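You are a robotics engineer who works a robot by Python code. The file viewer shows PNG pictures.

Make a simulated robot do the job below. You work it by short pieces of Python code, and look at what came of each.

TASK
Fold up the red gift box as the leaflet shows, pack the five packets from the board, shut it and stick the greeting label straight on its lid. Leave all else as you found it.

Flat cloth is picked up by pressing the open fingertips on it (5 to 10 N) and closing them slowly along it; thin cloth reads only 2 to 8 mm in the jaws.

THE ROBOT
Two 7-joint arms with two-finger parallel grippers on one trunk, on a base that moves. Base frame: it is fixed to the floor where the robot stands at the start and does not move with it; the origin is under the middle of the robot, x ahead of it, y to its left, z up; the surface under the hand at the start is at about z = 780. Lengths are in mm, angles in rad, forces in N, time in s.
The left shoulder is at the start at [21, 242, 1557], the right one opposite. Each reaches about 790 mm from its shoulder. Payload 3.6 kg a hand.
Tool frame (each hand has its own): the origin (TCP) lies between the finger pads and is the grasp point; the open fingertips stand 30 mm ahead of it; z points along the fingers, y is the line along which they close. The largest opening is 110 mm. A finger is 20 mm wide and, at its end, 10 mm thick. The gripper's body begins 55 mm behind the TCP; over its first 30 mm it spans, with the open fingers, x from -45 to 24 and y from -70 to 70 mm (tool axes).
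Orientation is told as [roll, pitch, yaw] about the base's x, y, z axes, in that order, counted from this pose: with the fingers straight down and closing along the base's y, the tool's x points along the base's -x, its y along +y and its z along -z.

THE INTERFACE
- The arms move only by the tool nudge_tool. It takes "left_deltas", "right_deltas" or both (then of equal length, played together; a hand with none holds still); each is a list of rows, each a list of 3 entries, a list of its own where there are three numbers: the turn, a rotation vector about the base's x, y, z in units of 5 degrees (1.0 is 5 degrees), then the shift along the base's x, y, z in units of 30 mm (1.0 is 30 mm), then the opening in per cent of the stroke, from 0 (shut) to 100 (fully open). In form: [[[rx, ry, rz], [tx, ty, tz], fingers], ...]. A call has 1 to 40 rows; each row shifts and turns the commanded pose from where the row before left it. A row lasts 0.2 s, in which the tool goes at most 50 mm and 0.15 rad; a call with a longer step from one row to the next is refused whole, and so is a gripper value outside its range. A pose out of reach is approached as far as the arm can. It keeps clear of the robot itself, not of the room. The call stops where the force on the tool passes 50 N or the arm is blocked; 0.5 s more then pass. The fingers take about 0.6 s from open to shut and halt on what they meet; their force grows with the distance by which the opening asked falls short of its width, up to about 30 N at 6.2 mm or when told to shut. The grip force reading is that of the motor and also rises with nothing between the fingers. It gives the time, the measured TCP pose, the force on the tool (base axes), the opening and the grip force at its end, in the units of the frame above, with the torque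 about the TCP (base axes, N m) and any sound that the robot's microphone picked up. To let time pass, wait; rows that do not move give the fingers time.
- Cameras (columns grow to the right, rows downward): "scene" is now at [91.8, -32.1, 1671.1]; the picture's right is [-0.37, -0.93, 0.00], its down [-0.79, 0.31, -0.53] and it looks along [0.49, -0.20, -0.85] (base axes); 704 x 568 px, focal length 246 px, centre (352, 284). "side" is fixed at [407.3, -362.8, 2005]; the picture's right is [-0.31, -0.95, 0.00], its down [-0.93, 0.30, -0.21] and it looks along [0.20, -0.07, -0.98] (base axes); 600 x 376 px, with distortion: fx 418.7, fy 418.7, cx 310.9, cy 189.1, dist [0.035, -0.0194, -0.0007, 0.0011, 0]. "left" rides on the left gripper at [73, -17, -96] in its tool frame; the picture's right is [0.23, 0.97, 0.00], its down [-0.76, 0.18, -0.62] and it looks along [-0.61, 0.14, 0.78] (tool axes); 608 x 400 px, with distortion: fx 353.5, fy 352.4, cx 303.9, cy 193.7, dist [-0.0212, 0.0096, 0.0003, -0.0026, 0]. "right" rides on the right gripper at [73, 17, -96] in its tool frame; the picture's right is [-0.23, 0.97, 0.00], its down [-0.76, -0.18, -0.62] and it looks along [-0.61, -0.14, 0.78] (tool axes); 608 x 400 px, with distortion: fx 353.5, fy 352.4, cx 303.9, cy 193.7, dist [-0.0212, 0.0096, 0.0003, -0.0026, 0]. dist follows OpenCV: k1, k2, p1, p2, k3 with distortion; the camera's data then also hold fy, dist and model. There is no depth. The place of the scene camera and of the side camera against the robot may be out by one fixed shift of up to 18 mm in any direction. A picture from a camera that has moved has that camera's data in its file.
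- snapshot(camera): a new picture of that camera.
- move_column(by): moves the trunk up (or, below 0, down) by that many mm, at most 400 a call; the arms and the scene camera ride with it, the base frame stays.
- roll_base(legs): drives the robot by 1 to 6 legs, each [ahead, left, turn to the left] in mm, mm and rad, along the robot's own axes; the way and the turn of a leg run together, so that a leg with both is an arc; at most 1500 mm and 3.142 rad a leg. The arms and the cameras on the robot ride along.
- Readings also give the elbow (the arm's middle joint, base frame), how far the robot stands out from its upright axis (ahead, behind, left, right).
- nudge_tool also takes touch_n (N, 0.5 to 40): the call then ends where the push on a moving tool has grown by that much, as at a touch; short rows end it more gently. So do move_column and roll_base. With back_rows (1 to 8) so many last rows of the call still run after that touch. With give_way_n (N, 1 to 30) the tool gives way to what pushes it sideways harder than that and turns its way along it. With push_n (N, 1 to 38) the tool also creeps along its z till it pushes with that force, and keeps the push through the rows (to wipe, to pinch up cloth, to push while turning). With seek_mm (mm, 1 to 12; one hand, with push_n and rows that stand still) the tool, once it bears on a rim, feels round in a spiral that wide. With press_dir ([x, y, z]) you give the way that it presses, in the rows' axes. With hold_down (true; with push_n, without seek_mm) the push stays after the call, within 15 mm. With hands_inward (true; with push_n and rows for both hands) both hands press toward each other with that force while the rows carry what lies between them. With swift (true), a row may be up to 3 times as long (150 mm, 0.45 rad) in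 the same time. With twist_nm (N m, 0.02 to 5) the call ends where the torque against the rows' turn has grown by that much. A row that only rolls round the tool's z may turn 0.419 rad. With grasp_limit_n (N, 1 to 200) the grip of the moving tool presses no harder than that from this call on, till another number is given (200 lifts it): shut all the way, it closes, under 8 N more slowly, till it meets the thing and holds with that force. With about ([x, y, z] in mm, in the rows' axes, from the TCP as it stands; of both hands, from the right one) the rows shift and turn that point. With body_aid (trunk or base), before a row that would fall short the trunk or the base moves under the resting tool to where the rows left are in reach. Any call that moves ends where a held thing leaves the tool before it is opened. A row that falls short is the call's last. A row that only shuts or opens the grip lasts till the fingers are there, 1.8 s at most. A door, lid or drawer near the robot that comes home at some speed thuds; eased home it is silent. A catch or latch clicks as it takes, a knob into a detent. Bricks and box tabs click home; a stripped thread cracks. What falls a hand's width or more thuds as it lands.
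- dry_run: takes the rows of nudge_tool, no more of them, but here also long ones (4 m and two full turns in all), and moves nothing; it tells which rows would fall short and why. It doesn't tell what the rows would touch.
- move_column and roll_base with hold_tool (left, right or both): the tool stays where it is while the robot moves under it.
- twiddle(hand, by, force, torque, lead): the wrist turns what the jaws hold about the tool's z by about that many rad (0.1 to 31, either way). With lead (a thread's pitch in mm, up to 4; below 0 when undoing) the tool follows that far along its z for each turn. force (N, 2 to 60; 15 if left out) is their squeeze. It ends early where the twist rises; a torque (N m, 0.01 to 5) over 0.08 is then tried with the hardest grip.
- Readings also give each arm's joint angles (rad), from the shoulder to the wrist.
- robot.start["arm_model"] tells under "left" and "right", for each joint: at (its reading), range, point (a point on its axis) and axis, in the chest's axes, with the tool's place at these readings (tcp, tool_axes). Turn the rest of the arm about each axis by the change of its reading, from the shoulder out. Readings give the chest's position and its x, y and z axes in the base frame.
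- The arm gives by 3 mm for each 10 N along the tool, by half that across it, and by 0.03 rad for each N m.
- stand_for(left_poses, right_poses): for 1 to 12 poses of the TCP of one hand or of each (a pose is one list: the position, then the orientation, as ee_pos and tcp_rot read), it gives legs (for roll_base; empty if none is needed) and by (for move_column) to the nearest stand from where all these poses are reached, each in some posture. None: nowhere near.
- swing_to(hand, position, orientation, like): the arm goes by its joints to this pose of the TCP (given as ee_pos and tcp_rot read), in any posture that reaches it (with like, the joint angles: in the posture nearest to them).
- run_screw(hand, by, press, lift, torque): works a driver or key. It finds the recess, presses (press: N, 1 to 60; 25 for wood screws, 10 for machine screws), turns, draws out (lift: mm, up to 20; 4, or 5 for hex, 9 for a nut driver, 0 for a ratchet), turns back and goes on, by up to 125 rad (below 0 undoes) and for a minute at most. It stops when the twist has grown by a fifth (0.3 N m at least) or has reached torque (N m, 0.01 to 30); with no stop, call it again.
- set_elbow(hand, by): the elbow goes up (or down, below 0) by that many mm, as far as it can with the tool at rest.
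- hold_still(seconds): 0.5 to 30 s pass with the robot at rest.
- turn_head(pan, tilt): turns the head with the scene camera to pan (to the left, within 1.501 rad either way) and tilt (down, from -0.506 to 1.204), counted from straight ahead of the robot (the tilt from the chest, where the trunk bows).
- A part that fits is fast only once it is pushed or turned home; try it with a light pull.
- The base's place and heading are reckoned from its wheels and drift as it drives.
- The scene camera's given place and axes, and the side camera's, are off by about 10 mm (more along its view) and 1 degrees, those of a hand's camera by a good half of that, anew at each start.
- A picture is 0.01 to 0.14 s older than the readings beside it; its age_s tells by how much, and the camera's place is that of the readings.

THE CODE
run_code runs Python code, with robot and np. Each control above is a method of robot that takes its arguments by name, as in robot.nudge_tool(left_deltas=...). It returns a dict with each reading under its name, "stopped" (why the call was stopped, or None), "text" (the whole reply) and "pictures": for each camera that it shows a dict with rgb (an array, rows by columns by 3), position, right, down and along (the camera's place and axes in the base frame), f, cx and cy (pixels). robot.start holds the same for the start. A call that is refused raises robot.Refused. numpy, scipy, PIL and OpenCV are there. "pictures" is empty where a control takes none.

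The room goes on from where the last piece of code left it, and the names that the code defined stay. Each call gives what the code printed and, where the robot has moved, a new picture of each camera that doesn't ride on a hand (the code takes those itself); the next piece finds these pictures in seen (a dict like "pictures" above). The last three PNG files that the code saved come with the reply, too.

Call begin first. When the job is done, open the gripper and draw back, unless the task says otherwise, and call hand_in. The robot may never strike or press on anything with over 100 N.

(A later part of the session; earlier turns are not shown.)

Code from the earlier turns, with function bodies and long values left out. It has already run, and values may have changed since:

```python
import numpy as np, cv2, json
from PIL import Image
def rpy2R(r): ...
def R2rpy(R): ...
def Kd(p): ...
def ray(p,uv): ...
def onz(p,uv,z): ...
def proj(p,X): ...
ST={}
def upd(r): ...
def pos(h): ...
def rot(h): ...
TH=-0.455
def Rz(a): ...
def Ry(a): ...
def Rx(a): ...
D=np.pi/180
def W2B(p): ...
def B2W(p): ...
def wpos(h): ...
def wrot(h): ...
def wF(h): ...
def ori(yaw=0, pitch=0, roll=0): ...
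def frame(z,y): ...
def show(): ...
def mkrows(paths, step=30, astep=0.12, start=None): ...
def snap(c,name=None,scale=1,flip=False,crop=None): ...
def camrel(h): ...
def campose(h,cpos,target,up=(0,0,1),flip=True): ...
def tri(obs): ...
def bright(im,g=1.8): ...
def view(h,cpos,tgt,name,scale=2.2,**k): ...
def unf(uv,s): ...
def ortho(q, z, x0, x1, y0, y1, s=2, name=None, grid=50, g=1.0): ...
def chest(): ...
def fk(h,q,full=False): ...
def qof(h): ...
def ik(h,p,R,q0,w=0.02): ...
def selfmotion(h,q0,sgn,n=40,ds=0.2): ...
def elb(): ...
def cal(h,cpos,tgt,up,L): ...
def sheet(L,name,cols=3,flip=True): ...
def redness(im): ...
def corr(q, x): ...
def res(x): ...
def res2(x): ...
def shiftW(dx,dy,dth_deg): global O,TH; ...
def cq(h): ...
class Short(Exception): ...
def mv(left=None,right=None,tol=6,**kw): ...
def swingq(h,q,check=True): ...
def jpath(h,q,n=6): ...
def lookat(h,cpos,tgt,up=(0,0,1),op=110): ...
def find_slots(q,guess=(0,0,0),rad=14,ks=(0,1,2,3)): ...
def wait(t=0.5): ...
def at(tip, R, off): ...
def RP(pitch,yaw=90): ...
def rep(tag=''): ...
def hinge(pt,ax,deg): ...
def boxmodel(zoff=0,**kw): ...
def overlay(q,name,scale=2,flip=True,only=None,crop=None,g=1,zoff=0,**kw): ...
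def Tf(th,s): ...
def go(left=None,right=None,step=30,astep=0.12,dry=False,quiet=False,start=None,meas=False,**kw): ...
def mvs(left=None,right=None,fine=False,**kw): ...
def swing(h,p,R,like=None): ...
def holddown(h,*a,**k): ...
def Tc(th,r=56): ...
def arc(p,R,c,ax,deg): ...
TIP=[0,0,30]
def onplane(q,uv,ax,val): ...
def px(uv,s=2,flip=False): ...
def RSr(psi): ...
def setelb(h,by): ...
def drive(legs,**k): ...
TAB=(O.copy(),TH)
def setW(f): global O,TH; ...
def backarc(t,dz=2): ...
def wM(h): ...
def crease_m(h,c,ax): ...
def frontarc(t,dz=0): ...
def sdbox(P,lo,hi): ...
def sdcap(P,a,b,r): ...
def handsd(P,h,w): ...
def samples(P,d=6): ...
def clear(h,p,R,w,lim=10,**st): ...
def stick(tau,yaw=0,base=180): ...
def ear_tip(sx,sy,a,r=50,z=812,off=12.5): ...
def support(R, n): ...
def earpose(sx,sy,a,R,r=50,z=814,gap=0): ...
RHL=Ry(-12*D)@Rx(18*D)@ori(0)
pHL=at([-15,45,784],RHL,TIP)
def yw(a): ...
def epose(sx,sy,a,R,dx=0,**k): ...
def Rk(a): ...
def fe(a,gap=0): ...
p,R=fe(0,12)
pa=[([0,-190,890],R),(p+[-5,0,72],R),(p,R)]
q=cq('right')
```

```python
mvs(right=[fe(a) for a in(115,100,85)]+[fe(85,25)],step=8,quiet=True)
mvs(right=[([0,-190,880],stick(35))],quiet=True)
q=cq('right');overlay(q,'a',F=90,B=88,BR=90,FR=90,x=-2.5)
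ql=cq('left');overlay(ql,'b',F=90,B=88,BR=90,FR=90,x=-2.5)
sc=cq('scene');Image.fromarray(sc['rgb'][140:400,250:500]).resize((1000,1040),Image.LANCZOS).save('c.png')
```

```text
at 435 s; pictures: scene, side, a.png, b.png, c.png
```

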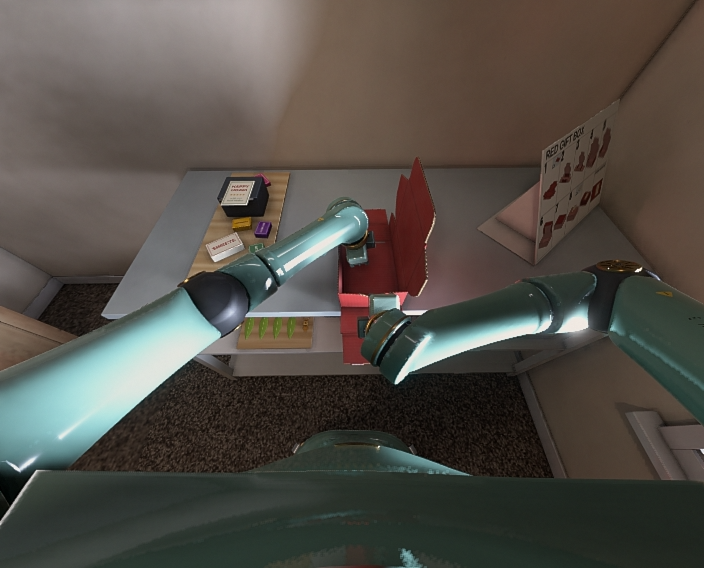

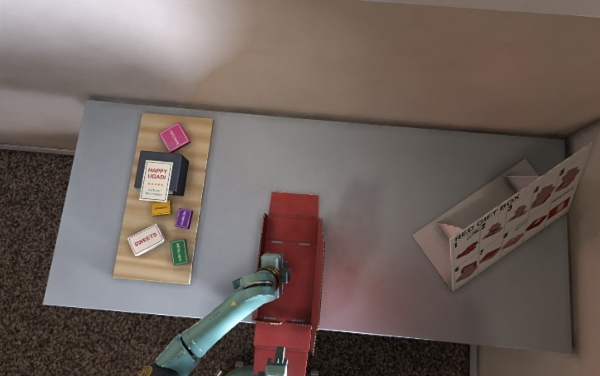

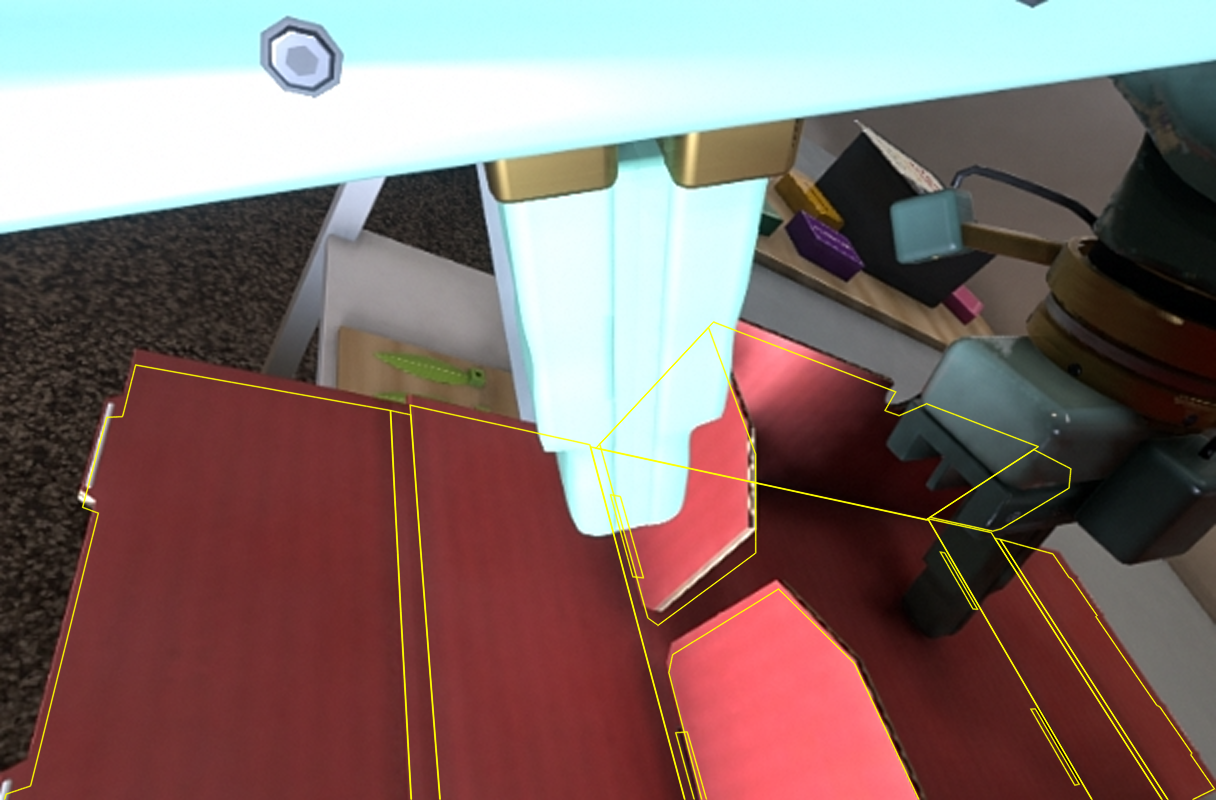

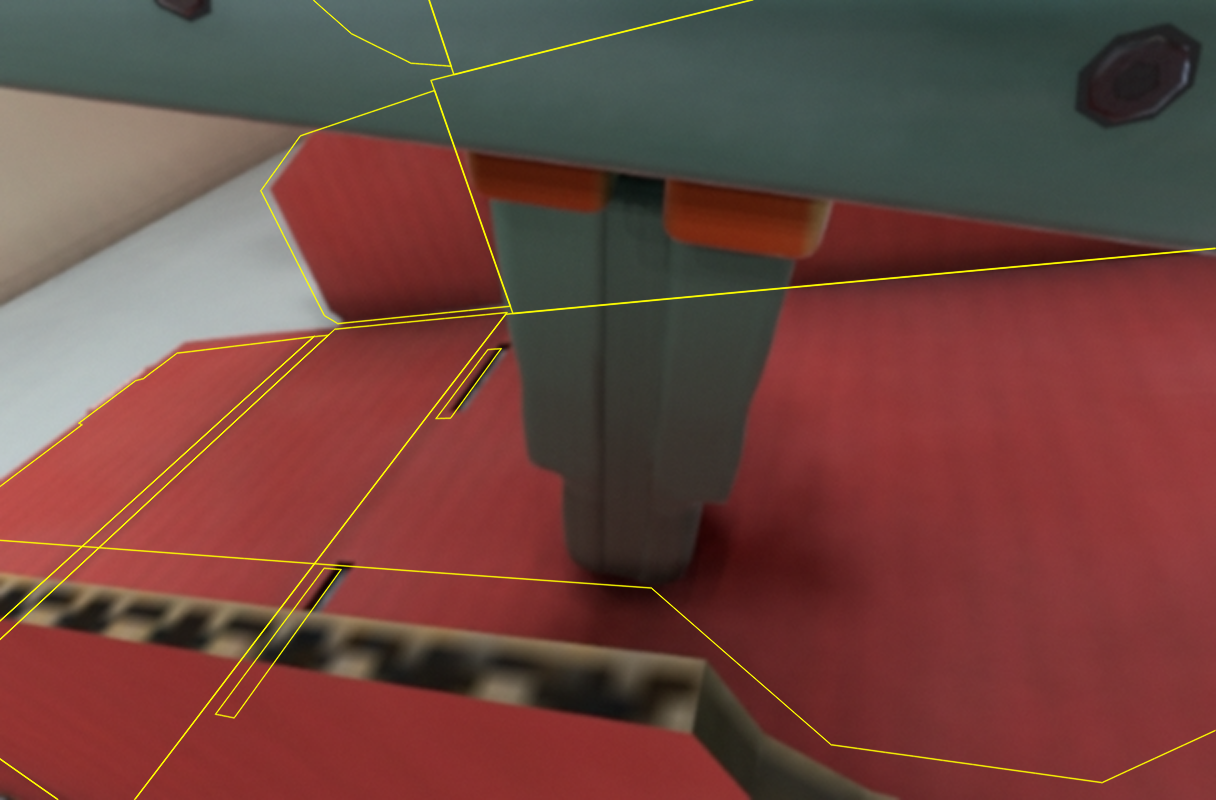

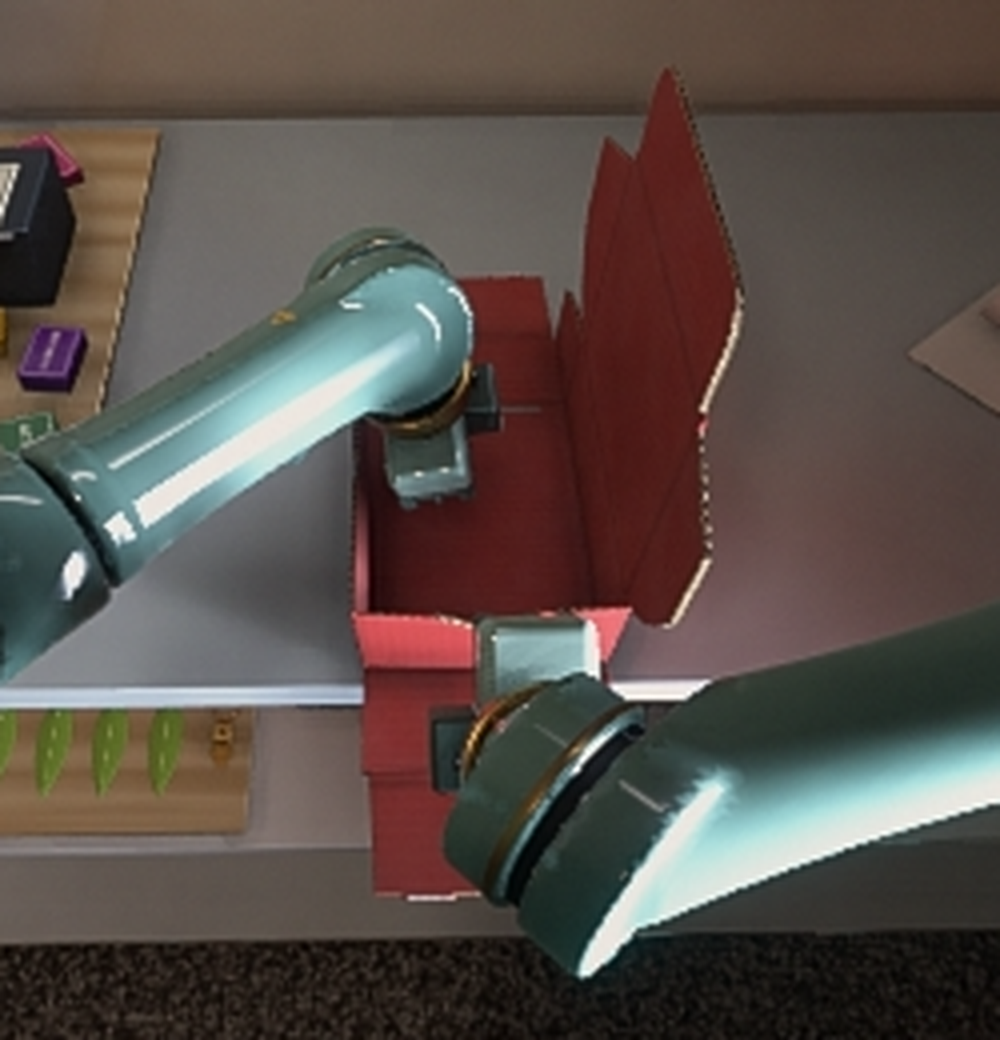

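```python
def side_pt(sy,th,p1,p2,b,off=0):
    # returns point on inner wall at b from its crease, moved off along its outer normal; and that normal
    a=np.array([th,th+p1,th+p1+p2])*D
    u=69*np.cos(a[0])+6.5*np.cos(a[1])+b*np.cos(a[2]);z=69*np.sin(a[0])+6.5*np.sin(a[1])+b*np.sin(a[2])
    n=np.array([0,sy*np.sin(a[2]),-np.cos(a[2])])
    return np.array([0,sy*(112.5+u),782+z])+off*n,n
def lift_pose(th,x=5,extra=0):
    ph=min(th*.45,16)+extra;ab=th+2*ph
    tau=float(np.interp(th,[0,20,50,90],[22,26,50,70]));R=stick(tau)
    if ab<90-tau:
        E,_=side_pt(-1,th,ph,ph,66.5);fn=Rx(tau*D)@np.array([0,1,0])
        tip=E+14*R[:,2]-11*fn
    else:
        P,n=side_pt(-1,th,ph,ph,52);tip=P+n*(support(R,n)+1.25)
    tip[0]=x
    return at(tip,R,TIP),R,dict(SR=th,PR=ph,IR=ph)
BS=dict(F=89,B=88,BR=91,FR=90,x=-2.5)
for th in(0,10,20,30,35,45,60,75,90):
    p,R,st=lift_pose(th);print(th,p,p-190*R[:,2],clear('right',p,R,0,**BS,**st))
p,R,_=lift_pose(0)
pre=[(p+[25,-14,70],stick(15)),(p+[10,-14,0],stick(18)),(p+[0,-8,0],R)]
go(right=pre+[lift_pose(t)[:2] for t in(0,20,40,60,90)],dry=True);
```

```text
0 [   5.  -270.7  792.7] [   5.  -341.9  968.9] ['fing-IR -0']
10 [   5.  -266.2  827.4] [   5.  -343.5 1001. ] ['fing-IR -0']
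20 [   5.  -252.3  859.3] [   5.  -335.6 1030. ] ['fing-IR -0']
30 [   5.  -231.5  883.3] [   5.  -337.7 1040.8] ['fing-IR 0']
35 [   5.  -222.4  893.6] [   5.  -339.3 1043.3] ['fing-IR 1']
45 [   5.  -207.1  905.8] [   5.  -343.8 1037.8] ['fing-IR 1']
60 [   5.  -178.   917.5] [   5.  -333.7 1026.5] ['fing-IR 0']
75 [   5.  -144.6  919.6] [   5.  -313.1 1007.4] ['fing-IR 0']
90 [   5.  -114.2  913.4] [   5.  -292.7  978.4] ['fing-IR 0']
20 right hand would fall short: row 13, 14, 15, 16, 17 (row 13: the arm would meet the robot's body; short by 15.0 mm and 0.07 rad; another posture of the arm reaches the last pose; with body_aid the robot looks for a place from which the rows are in reach)
at 435 s; pictures: scene, side
```

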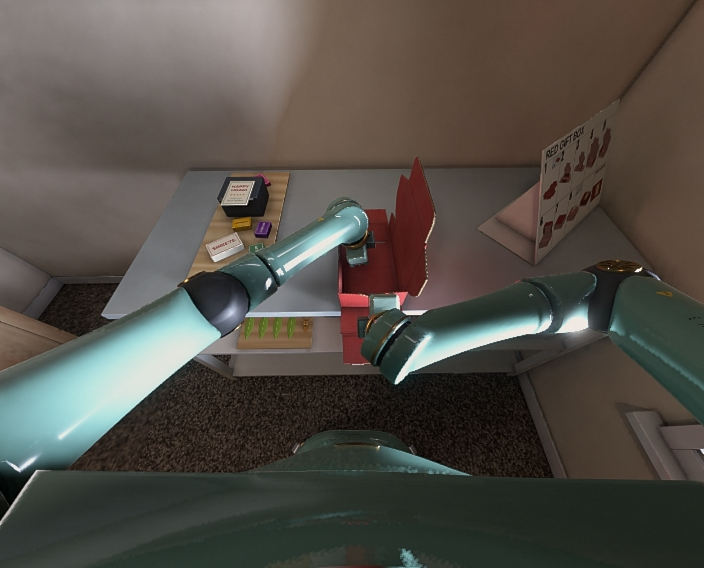

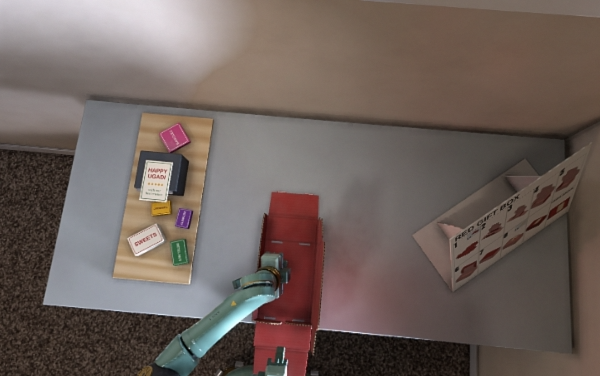

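```python
def lift_pose(th,x=12,extra=0):
    ph=min(th*.45,16)+extra;ab=th+2*ph
    tau=float(np.interp(th,[0,20,45,70,90],[21,20,28,46,62]));R=Ry(12*D)@stick(tau)
    if ab<90-tau:
        E,_=side_pt(-1,th,ph,ph,66.5);fn=Rx(tau*D)@np.array([0,1,0])
        tip=E+14*R[:,2]-11*fn
    else:
        P,n=side_pt(-1,th,ph,ph,52);tip=P+n*(support(R,n)+1.25)
    tip[0]=x
    return at(tip,R,TIP),R,dict(SR=th,PR=ph,IR=ph)
for th in(0,10,20,30,40,50,60,75,90):
    p,R,st=lift_pose(th);print(th,p,p-190*R[:,2],clear('right',p,R,0,**BS,**st))
p,R,_=lift_pose(0)
pre=[(p+[25,-14,70],Ry(12*D)@stick(15)),(p+[10,-14,0],Ry(12*D)@stick(18)),(p+[0,-8,0],R)]
go(right=pre+[lift_pose(t)[:2] for t in(0,20,40,60,75,90)],dry=True);
```

```text
0 [  17.8 -270.5  792.7] [  54.7 -338.6  966.2] ['fing-IR -2']
10 [  17.8 -265.5  828.1] [  54.8 -332.1 1002.1] ['fing-IR -2']
20 [  17.9 -251.2  860.6] [  55.  -316.2 1035.3] ['fing-IR -1']
30 [  17.7 -229.6  886.8] [  54.  -304.5 1057.6] ['fing-IR -1']
40 [  17.6 -209.6  903.8] [  53.  -294.1 1070.3] ['fing-IR 1']
50 [  17.3 -193.   915.8] [  51.  -292.6 1074.1] ['fing-IR 1']
60 [  16.9 -174.4  923.2] [  47.6 -293.5 1068. ] ['fing-IR 0']
75 [  16.  -143.6  925.4] [  41.4 -289.1 1044.9] ['fing-IR 0']
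90 [  14.9 -112.1  916.7] [  33.5 -279.9 1003.9] ['fing-IR 1']
21 every row is in reach
at 435 s; pictures: scene, side
```

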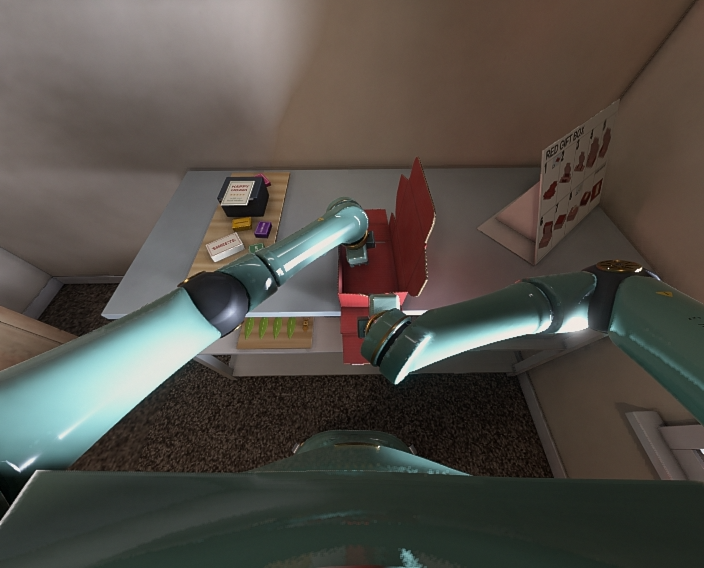

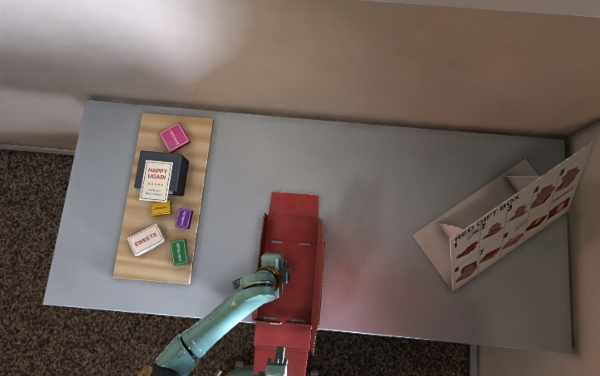

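```python
mvs(right=pre[:1],quiet=True);mvs(right=[(pre[1][0]-[0,0,3],pre[1][1]),(pre[2][0]-[0,0,3],pre[2][1])],step=12,quiet=True,fine=True,touch_n=4);rep()
q=cq('right');overlay(q,'a',**BS)
p,R,_=lift_pose(0)
mvs(right=[(p-[0,0,3],R)]+[(lift_pose(t)[0]-[0,0,2],lift_pose(t)[1]) for t in(3,6,10,15,20)],step=4,quiet=True,touch_n=8);rep()
q=cq('right');overlay(q,'b',**BS,**lift_pose(20)[2]);
```

```text
L [-20.7  37.2 813. ] [-1.5 -0.1 14.8] R [  18.3 -278.9  790.3] [-0.2 -0.4 -0.3] None
 L [-20.6  37.2 813. ] [-0.4  0.8 14.8] R [  17.3 -253.2  859.5] [-0.3 -2.7  0.3] None
at 447 s; pictures: scene, side, a.png, b.png
```

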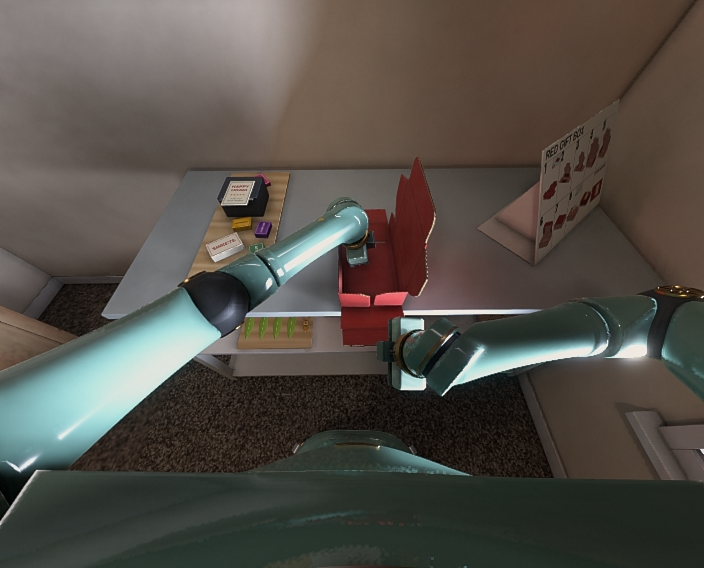

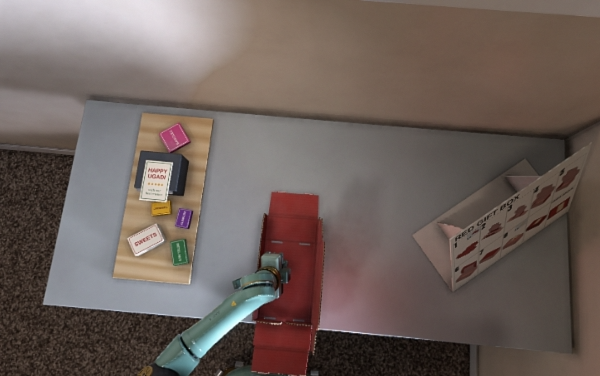

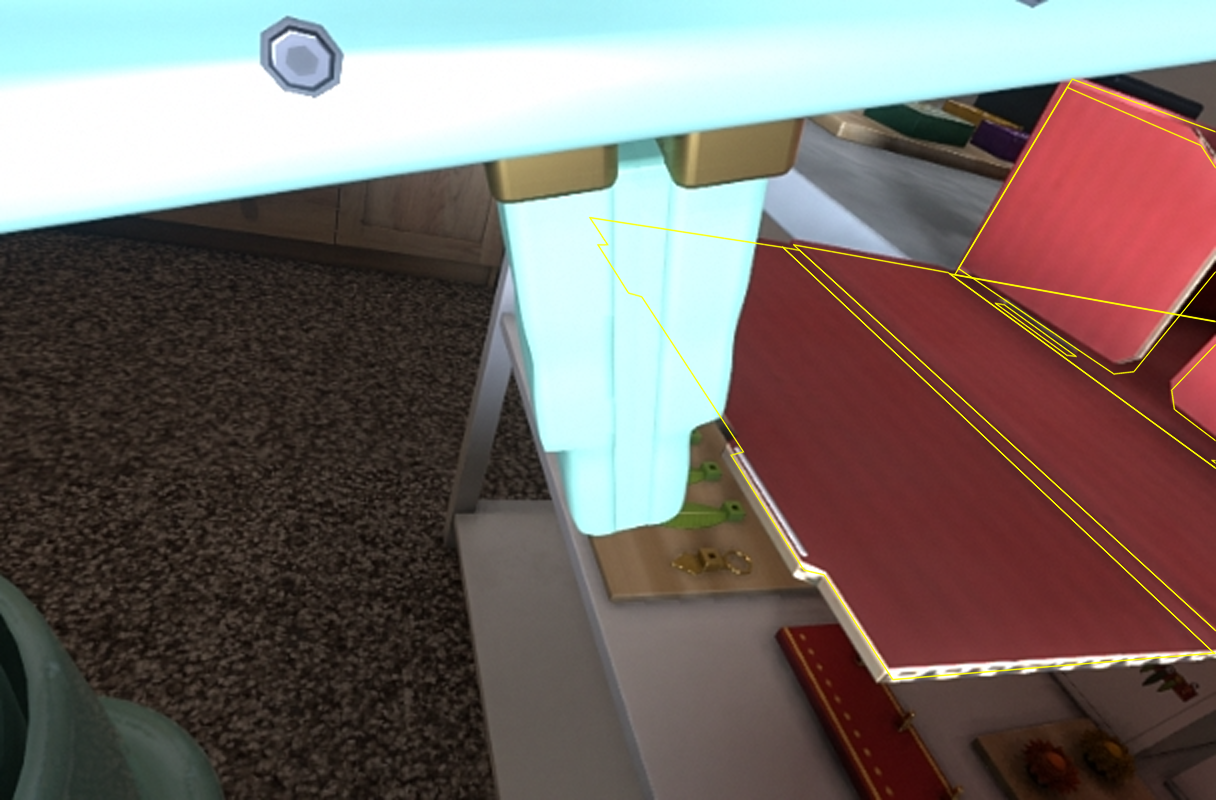

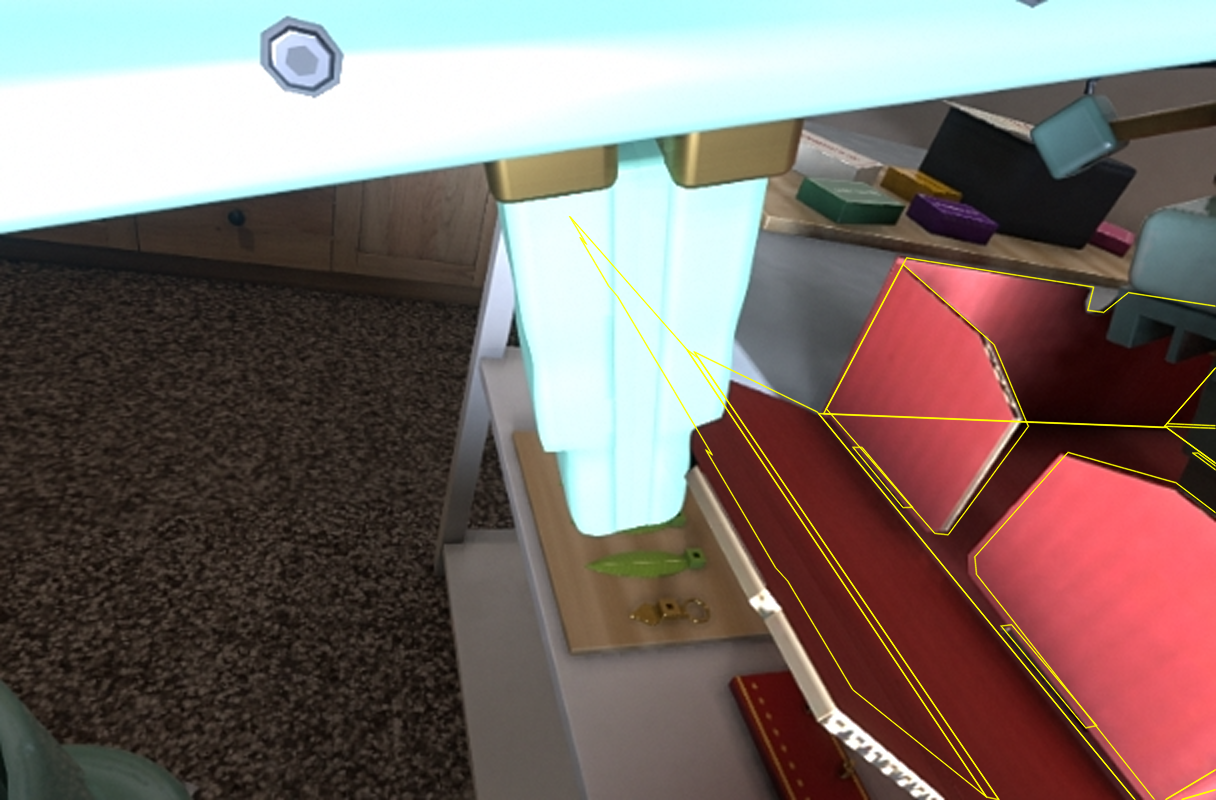

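```python
for aa in((25,30,35,40),(48,56,64),(72,80,86)):
    r=mvs(right=[lift_pose(t)[:2] for t in aa],step=5,astep=.06,quiet=True,touch_n=8);rep(aa[-1])
    if r['stopped']: break
    if aa[-1]==40: q=cq('right');overlay(q,'a',**BS,**lift_pose(40)[2])
q=cq('right');overlay(q,'b',**BS,**lift_pose(86)[2]);elb()
```

```text
40 L [-20.5  37.3 813. ] [-0.9 -0.2 14.2] R [  16.5 -210.4  904.2] [-0.1 -1.   0. ] None
64 L [-20.5  37.3 813. ] [ 0.1  0.6 14.9] R [  16.1 -170.1  927.4] [ 0.6 -0.6  0.3] None
86 L [-20.5  37.3 813. ] [ 0.4  1.7 14.1] R [  15.2 -120.6  922.8] [-1.7 -0.9 -1.4] None
left [1.01, -0.04, -1.03, 0.87, 0.99, -1.32, -0.35] [-247.9 -234.  1033.2]
right [1.12, 0.51, -1.76, 2.17, 0.45, -1.85, 0.9] [ 323.1 -270.3 1059.5]
at 458 s; pictures: scene, side, a.png, b.png
```

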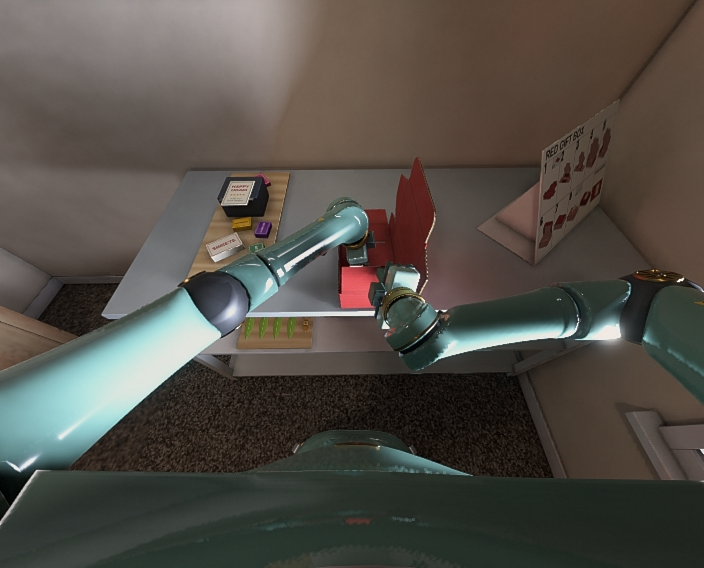

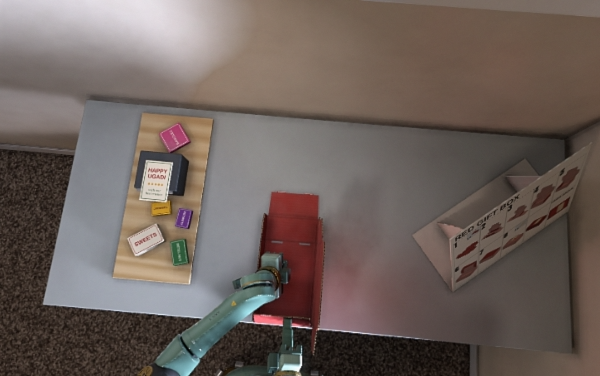

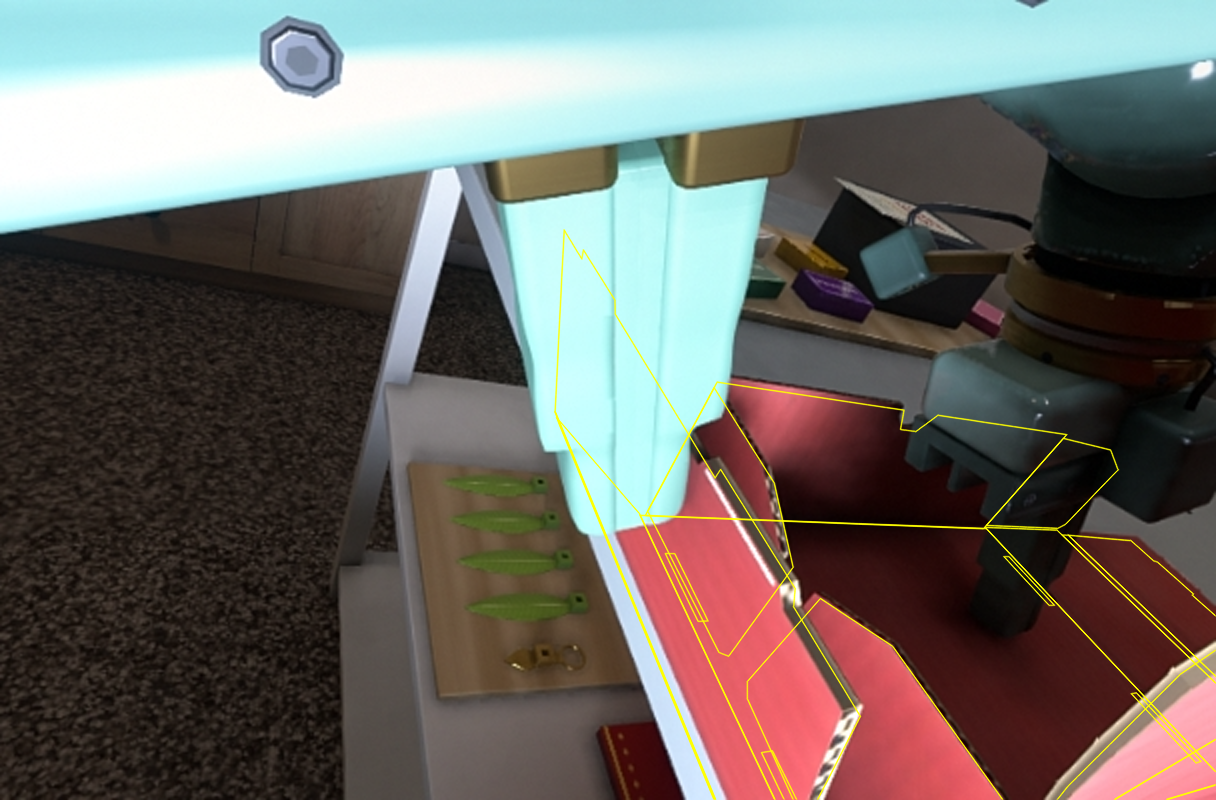

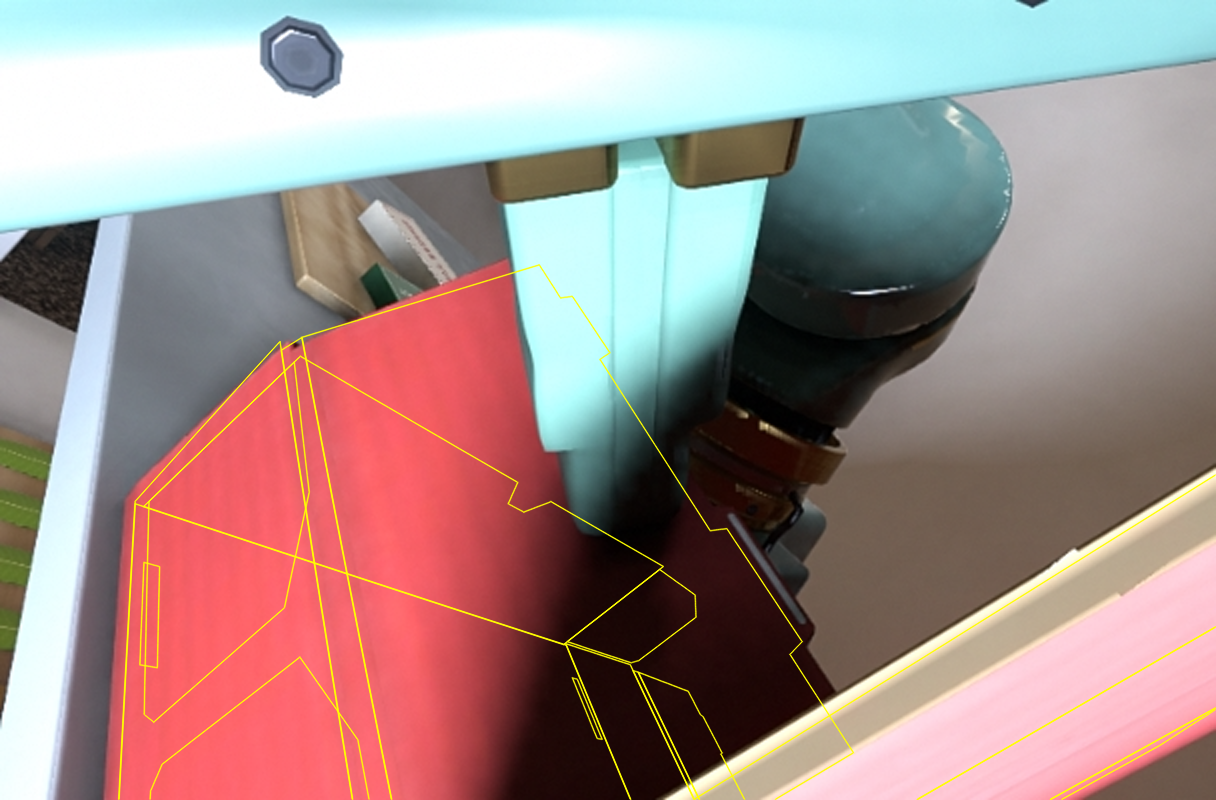

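```python
mvs(right=[lift_pose(90,extra=2)[:2]],step=4,quiet=True,touch_n=6);rep()
mvs(right=[lift_pose(t)[:2] for t in(80,70,60,50,40)],step=10,quiet=True);rep()
p,R,_=lift_pose(40)
mvs(right=[(p+[15,-20,40],R)],quiet=True)
q=cq('right');overlay(q,'b',**BS,SR=54);elb()
mvs(left=[(pHL+[0,0,60],RHL),(pHL+[-30,-20,150],RHL)],quiet=True,meas=True)
```

```text
L [-20.5  37.3 813. ] [-1.   0.6 14. ] R [  14.4 -111.5  917. ] [-1.2 -2.1 -0.2] None
 L [-20.4  37.3 813. ] [-1.   0.3 14.5] R [  17.3 -212.8  904.5] [-0.2  0.4  0.4] None
left [1.01, -0.04, -1.03, 0.87, 0.99, -1.32, -0.35] [-250.8 -235.8 1034.3]
right [1.22, 0.62, -1.62, 2.49, 1.22, -1.94, 0.9] [ 351.4 -273.5 1094.3]
at 467 s; pictures: scene, side, b.png
```

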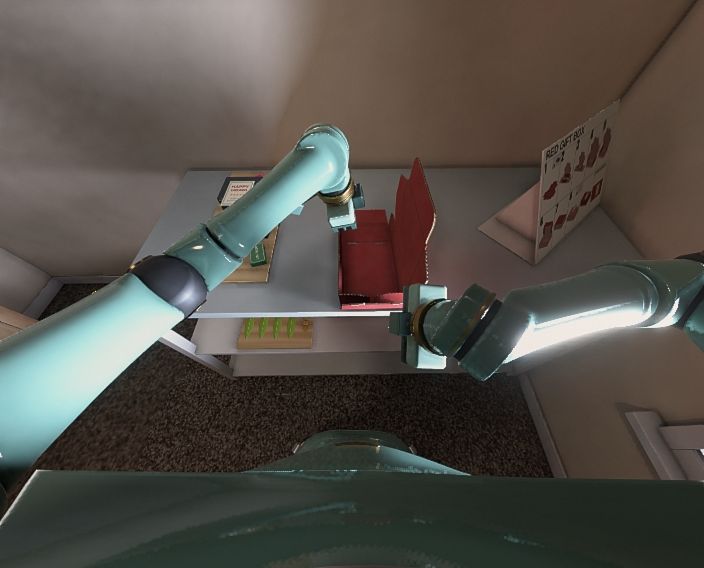

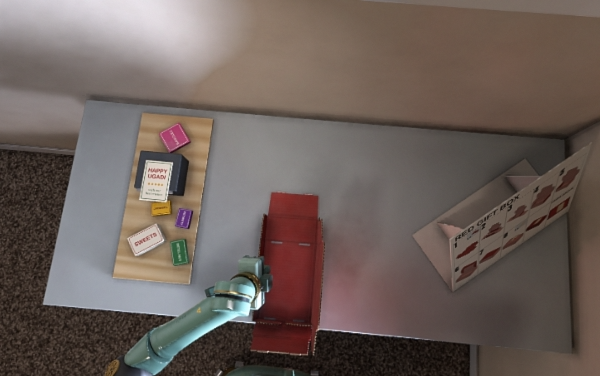

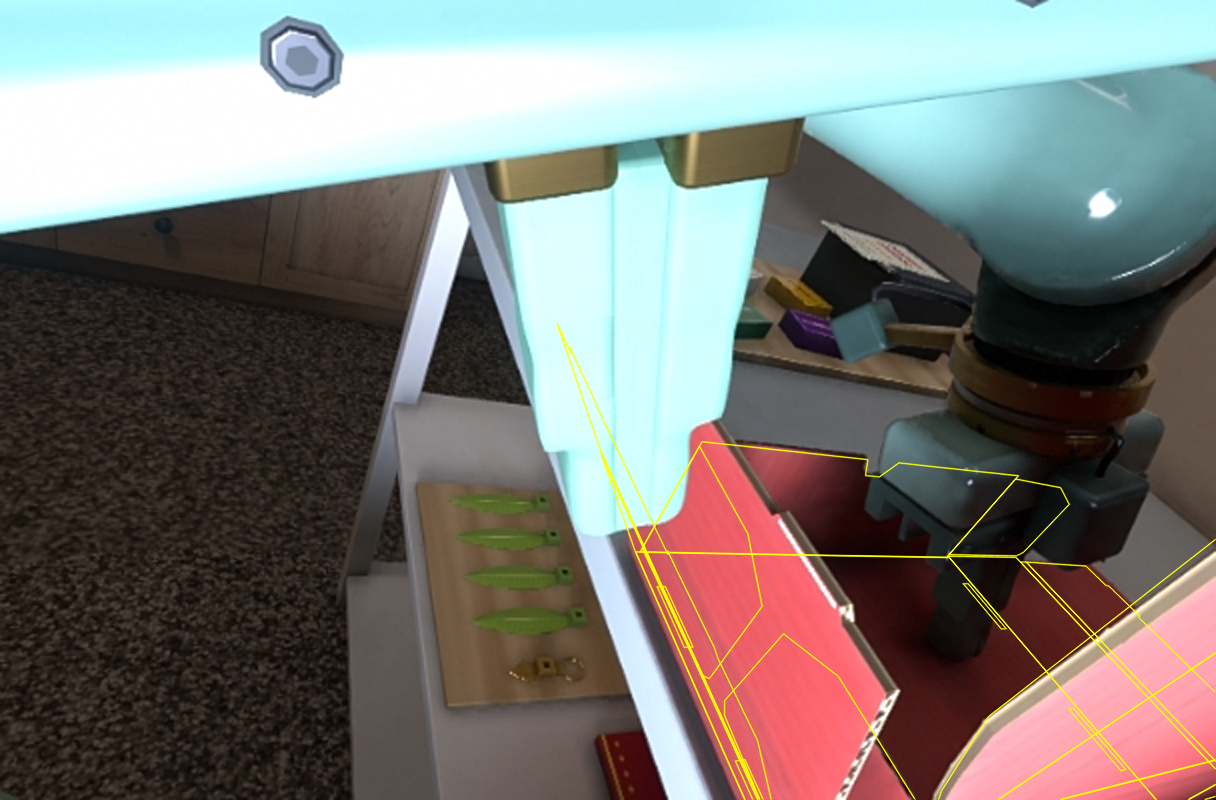

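```python
def toW(f,p): return B2W(f[0]+Rz(f[1])@np.array(p,float))
def fromW(f,p): return Rz(-f[1])@(W2B(p)-f[0])
print(fromW(TAB,[-2.5,0,0]),(TH-TAB[1])/D,fromW(TAB,B2W(ST['chest position'])))
mvs(right=[([200,-260,980],ori(110,-15),0)],quiet=True)
RG=ori(-90)
pa=[([-80,10,960],ori(-45),36),([-80,15,915],RG,36)]
go(left=pa+[([-80,15,850],RG)],dry=True)
mvs(left=pa,quiet=True,fine=True);elb()
q=cq('left');overlay(q,'a',**BS,SR=62,PR=4,IR=4);
```

```text
[-7.7 12.6  0. ] -90.76935268429203 [-521.8   75.  1220.2]
['right hand out of reach, approached as far as the arm can: row 1 (row 1: joint 4 at its end (1 is at the shoulder); short by 7.0 mm and 0.035 rad)']
l [-54.9  17.7 954.6] rpy [ 17.4 -11.9   0.1] F [ 0.1  1.1 -0.5] M [0.0, -0.01, 0.03] op 0.1 gf 23.1
r [  42.7 -232.6  946.5] rpy [-24.6 -12.9 175.5] F [0.  0.4 0.3] M [0.02, -0.02, -0.02] op 0.2 gf 23.5
stopped None t 467.6
left [1.08, 0.13, -0.9, 1.4, 1.31, -1.92, 0.01] [-305.1 -217.4 1053.7]
right [1.22, 0.66, -1.61, 2.51, 1.25, -1.95, 0.96] [ 359.6 -276.1 1100.8]
Traceback (most recent call last):
  File "code78", line 5, in <module>
    mvs(right=[([200,-260,980],ori(110,-15),0)],quiet=True)
    ~~~^^^^^^^^^^^^^^^^^^^^^^^^^^^^^^^^^^^^^^^^^^^^^^^^^^^^
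  File "code41", line 27, in mvs
    r=mv(left=left,right=right,quiet=True,**kw)
  File "code28", line 8, in mv
    if bad: show();elb();raise Short(str(bad))
                         ^^^^^^^^^^^^^^^^^^^^^
Short: ['right hand out of reach, approached as far as the arm can: row 1 (row 1: joint 4 at its end (1 is at the shoulder); short by 7.0 mm and 0.035 rad)']
at 468 s; pictures: scene, side
```

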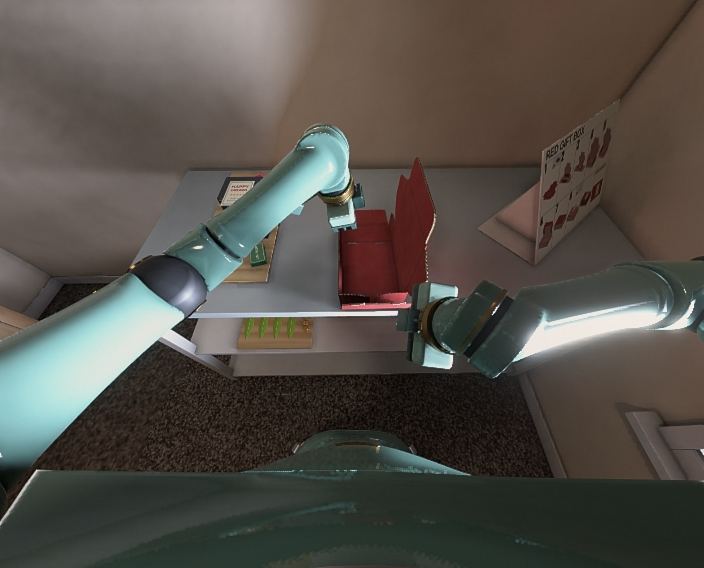

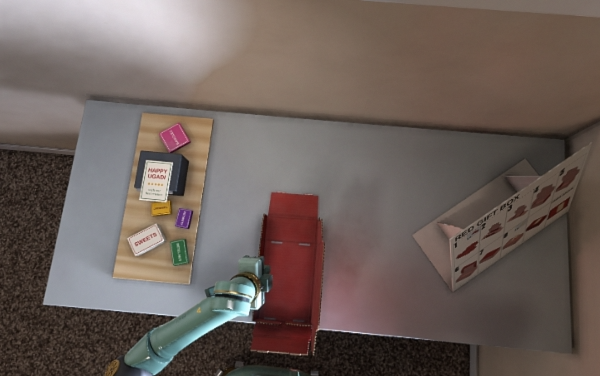

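```python
pr=[([50,-245,935],ori(180)),([200,-235,930],ori(170)),([310,-170,940],ori(130))]
go(right=pr,dry=True)
mvs(right=pr,quiet=True)
RG=ori(-90)
pa=[([-80,10,960],ori(-45),36),([-80,15,915],RG,36)]
go(left=pa+[([-80,15,850],RG)],dry=True)
mvs(left=pa,quiet=True,fine=True);elb()
q=cq('left');overlay(q,'a',**BS,SR=62,PR=4,IR=4);
```

```text
17 every row is in reach
18 every row is in reach
left [1.19, 0.02, -0.95, 0.97, 1.55, -2.13, -1.63] [-267.5 -203.7 1080.3]
right [1.33, 1.26, -1.44, 2.03, 1.9, -1.71, 0.56] [ 481.6 -403.8 1179.8]
at 477 s; pictures: scene, side, a.png
```

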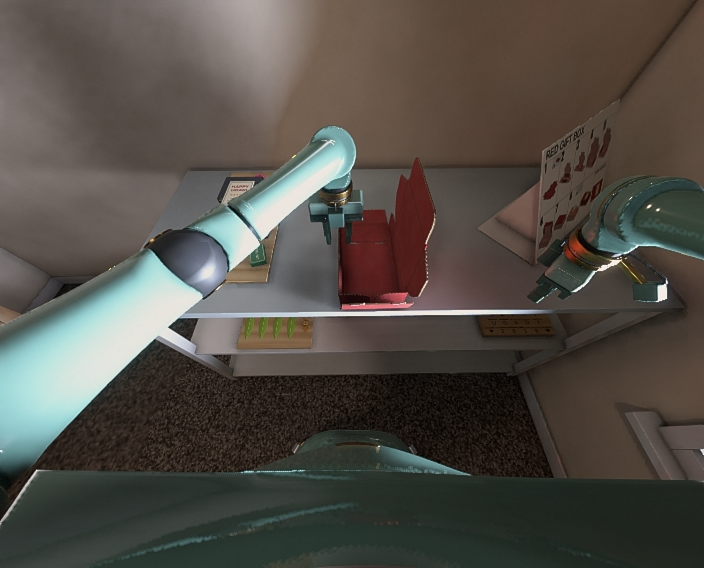

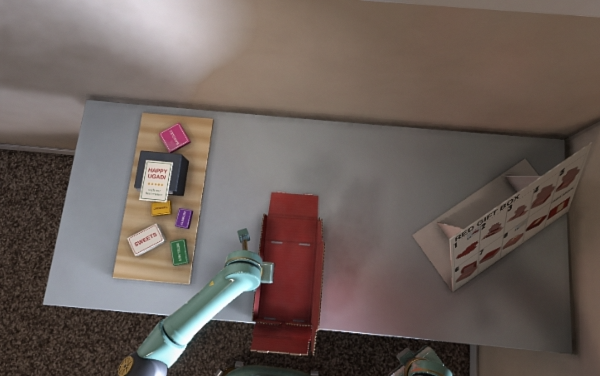

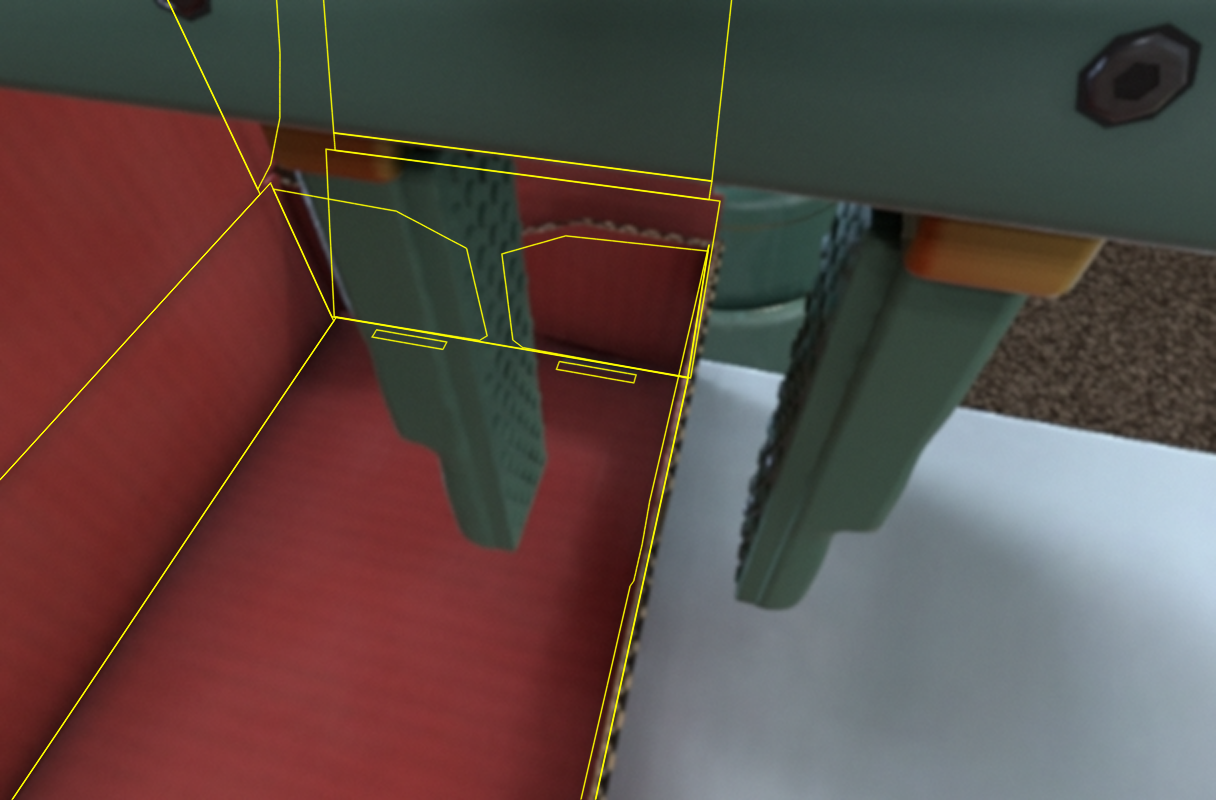

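```python
mvs(left=[([-80.5,-25,905],RG,36),([-80.5,-25,850],RG,36)],step=12,quiet=True,touch_n=4);rep()
mv(left=[(None,None,0)]*4,quiet=True);wait(.5);show()
pG,RGm=np.array([-80.5,-25,851.5]),RG
c0=np.array([-2.5,0,0]);c1=toW(TAB,[15,-25,0]);ang=(TAB[1]-TH)/D
def turnpose(s): 
    p,R=arc(pG,RGm,c0,[0,0,1],ang*s);return (p+(c1-c0)*min(1,s*1.5),R)
go(left=[turnpose(s) for s in np.linspace(0,1,10)],dry=True)
mvs(left=[turnpose(s) for s in np.linspace(0,.5,6)],astep=.06,touch_n=6);elb()
```

```text
L [-79.4 -25.4 850.3] [-0.1 -0.5 -0.9] R [ 309.7 -170.4  939.8] [ 0.7 -0.2 -0.4] None
l [-79.  -25.9 850.2] rpy [  0.3   0.4 -90. ] F [ 1.2 -0.2  1. ] M [-0.08, 0.06, -0.03] op 2.6 gf 30.2
r [ 309.7 -170.4  939.8] rpy [  0.   -0.2 129.7] F [ 1.3 -0.2  0.6] M [0.02, -0.01, -0.02] op 0.2 gf 22.9
stopped None t 483.5
19 every row is in reach
l [ -9.6 -56.5 851.7] rpy [  0.2   0.4 -44.5] F [-0.6 -0.1 -0.1] M [0.01, -0.03, 0.0] op 2.6 gf 29.9
r [ 309.7 -170.3  939.8] rpy [  0.   -0.2 129.7] F [ 0.9 -0.7  0.4] M [0.01, -0.02, 0.0] op 0.2 gf 23.8
stopped None t 487.8
left [1.01, -0.09, -1.02, 1.08, 1.37, -2.05, -0.69] [-233.  -239.2 1035.3]
right [1.33, 1.26, -1.44, 2.03, 1.9, -1.71, 0.56] [ 481.6 -403.8 1179.8]
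at 488 s; pictures: scene, side
```

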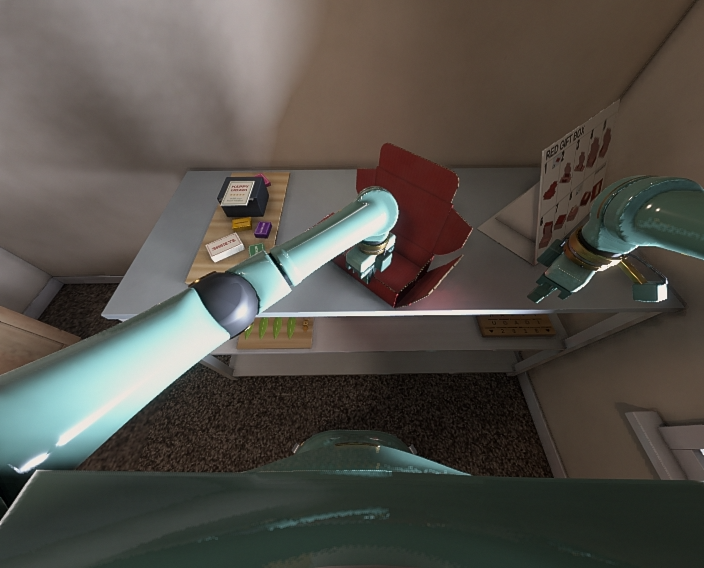

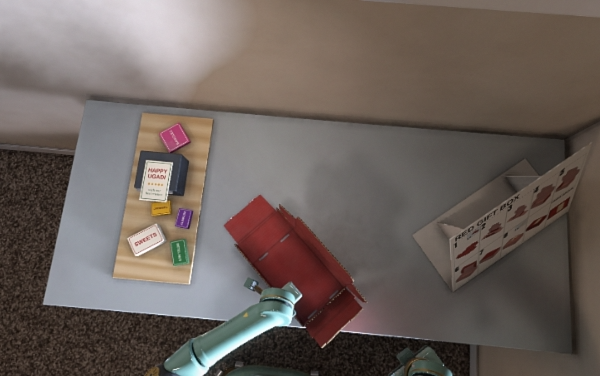

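```python
mvs(left=[turnpose(s) for s in np.linspace(.6,1,5)],astep=.06,touch_n=6,quiet=True);rep()
p,R=turnpose(1);mvs(left=[(p-[0,0,1.5],R)],quiet=True)
mv(left=[(None,None,36)]*4,quiet=True)
mvs(left=[(p+[0,0,80],R)],step=15,quiet=True)
setW(TAB);shiftW(15,-25,0);show()
mvs(left=[([-130,260,960],ori(-30,-5),110)],quiet=True)
mvs(right=[([-230,-200,950],ori(20,0),110)],quiet=True)
drive([[105,-70,0.05]]);show();elb();print(B2W(ST['chest position']))
```

```text
L [ 60.6 -52.8 850.8] [-0.3 -0.3 -1.1] R [ 309.7 -170.4  939.8] [ 0.3 -0.3 -0.4] None
l [-79.  -24.9 931. ] rpy [  0.2   0.4 -89.8] F [ 0.3 -0.1  0. ] M [-0.04, 0.02, -0.02] op 35.6 gf 0.0
r [-197.2 -272.4  939.8] rpy [ 0.  -0.2 38.9] F [-0.   0.3  0.7] M [0.02, -0.03, -0.03] op 0.2 gf 23.5
stopped None t 496.4
stopped None base [-478.7   33.7    0. ] -0.5048363955730767 [484.0, 301.0, 490.0, 584.0]
l [-35.1 208.  960. ] rpy [  0.2  -4.7 -27.1] F [ 0.4 -0.4 -0.1] M [0.03, -0.02, -0.03] op 109.9 gf 0.0
r [-115.3 -253.9  951.7] rpy [-0.6  0.  22.8] F [ 0.4  0.4 -0.9] M [-0.03, 0.03, -0.01] op 110.1 gf 0.0
stopped None t 503.2
left [0.98, 0.66, -0.92, 2.0, 1.95, -2.36, 1.47] [-203.2  443.6 1062.5]
right [1.38, 1.18, -1.5, 2.25, 1.89, -1.79, 1.23] [-277.1 -487.4 1176.3]
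[-434.1   31.2 1219.9]
at 503 s; pictures: scene, side
```

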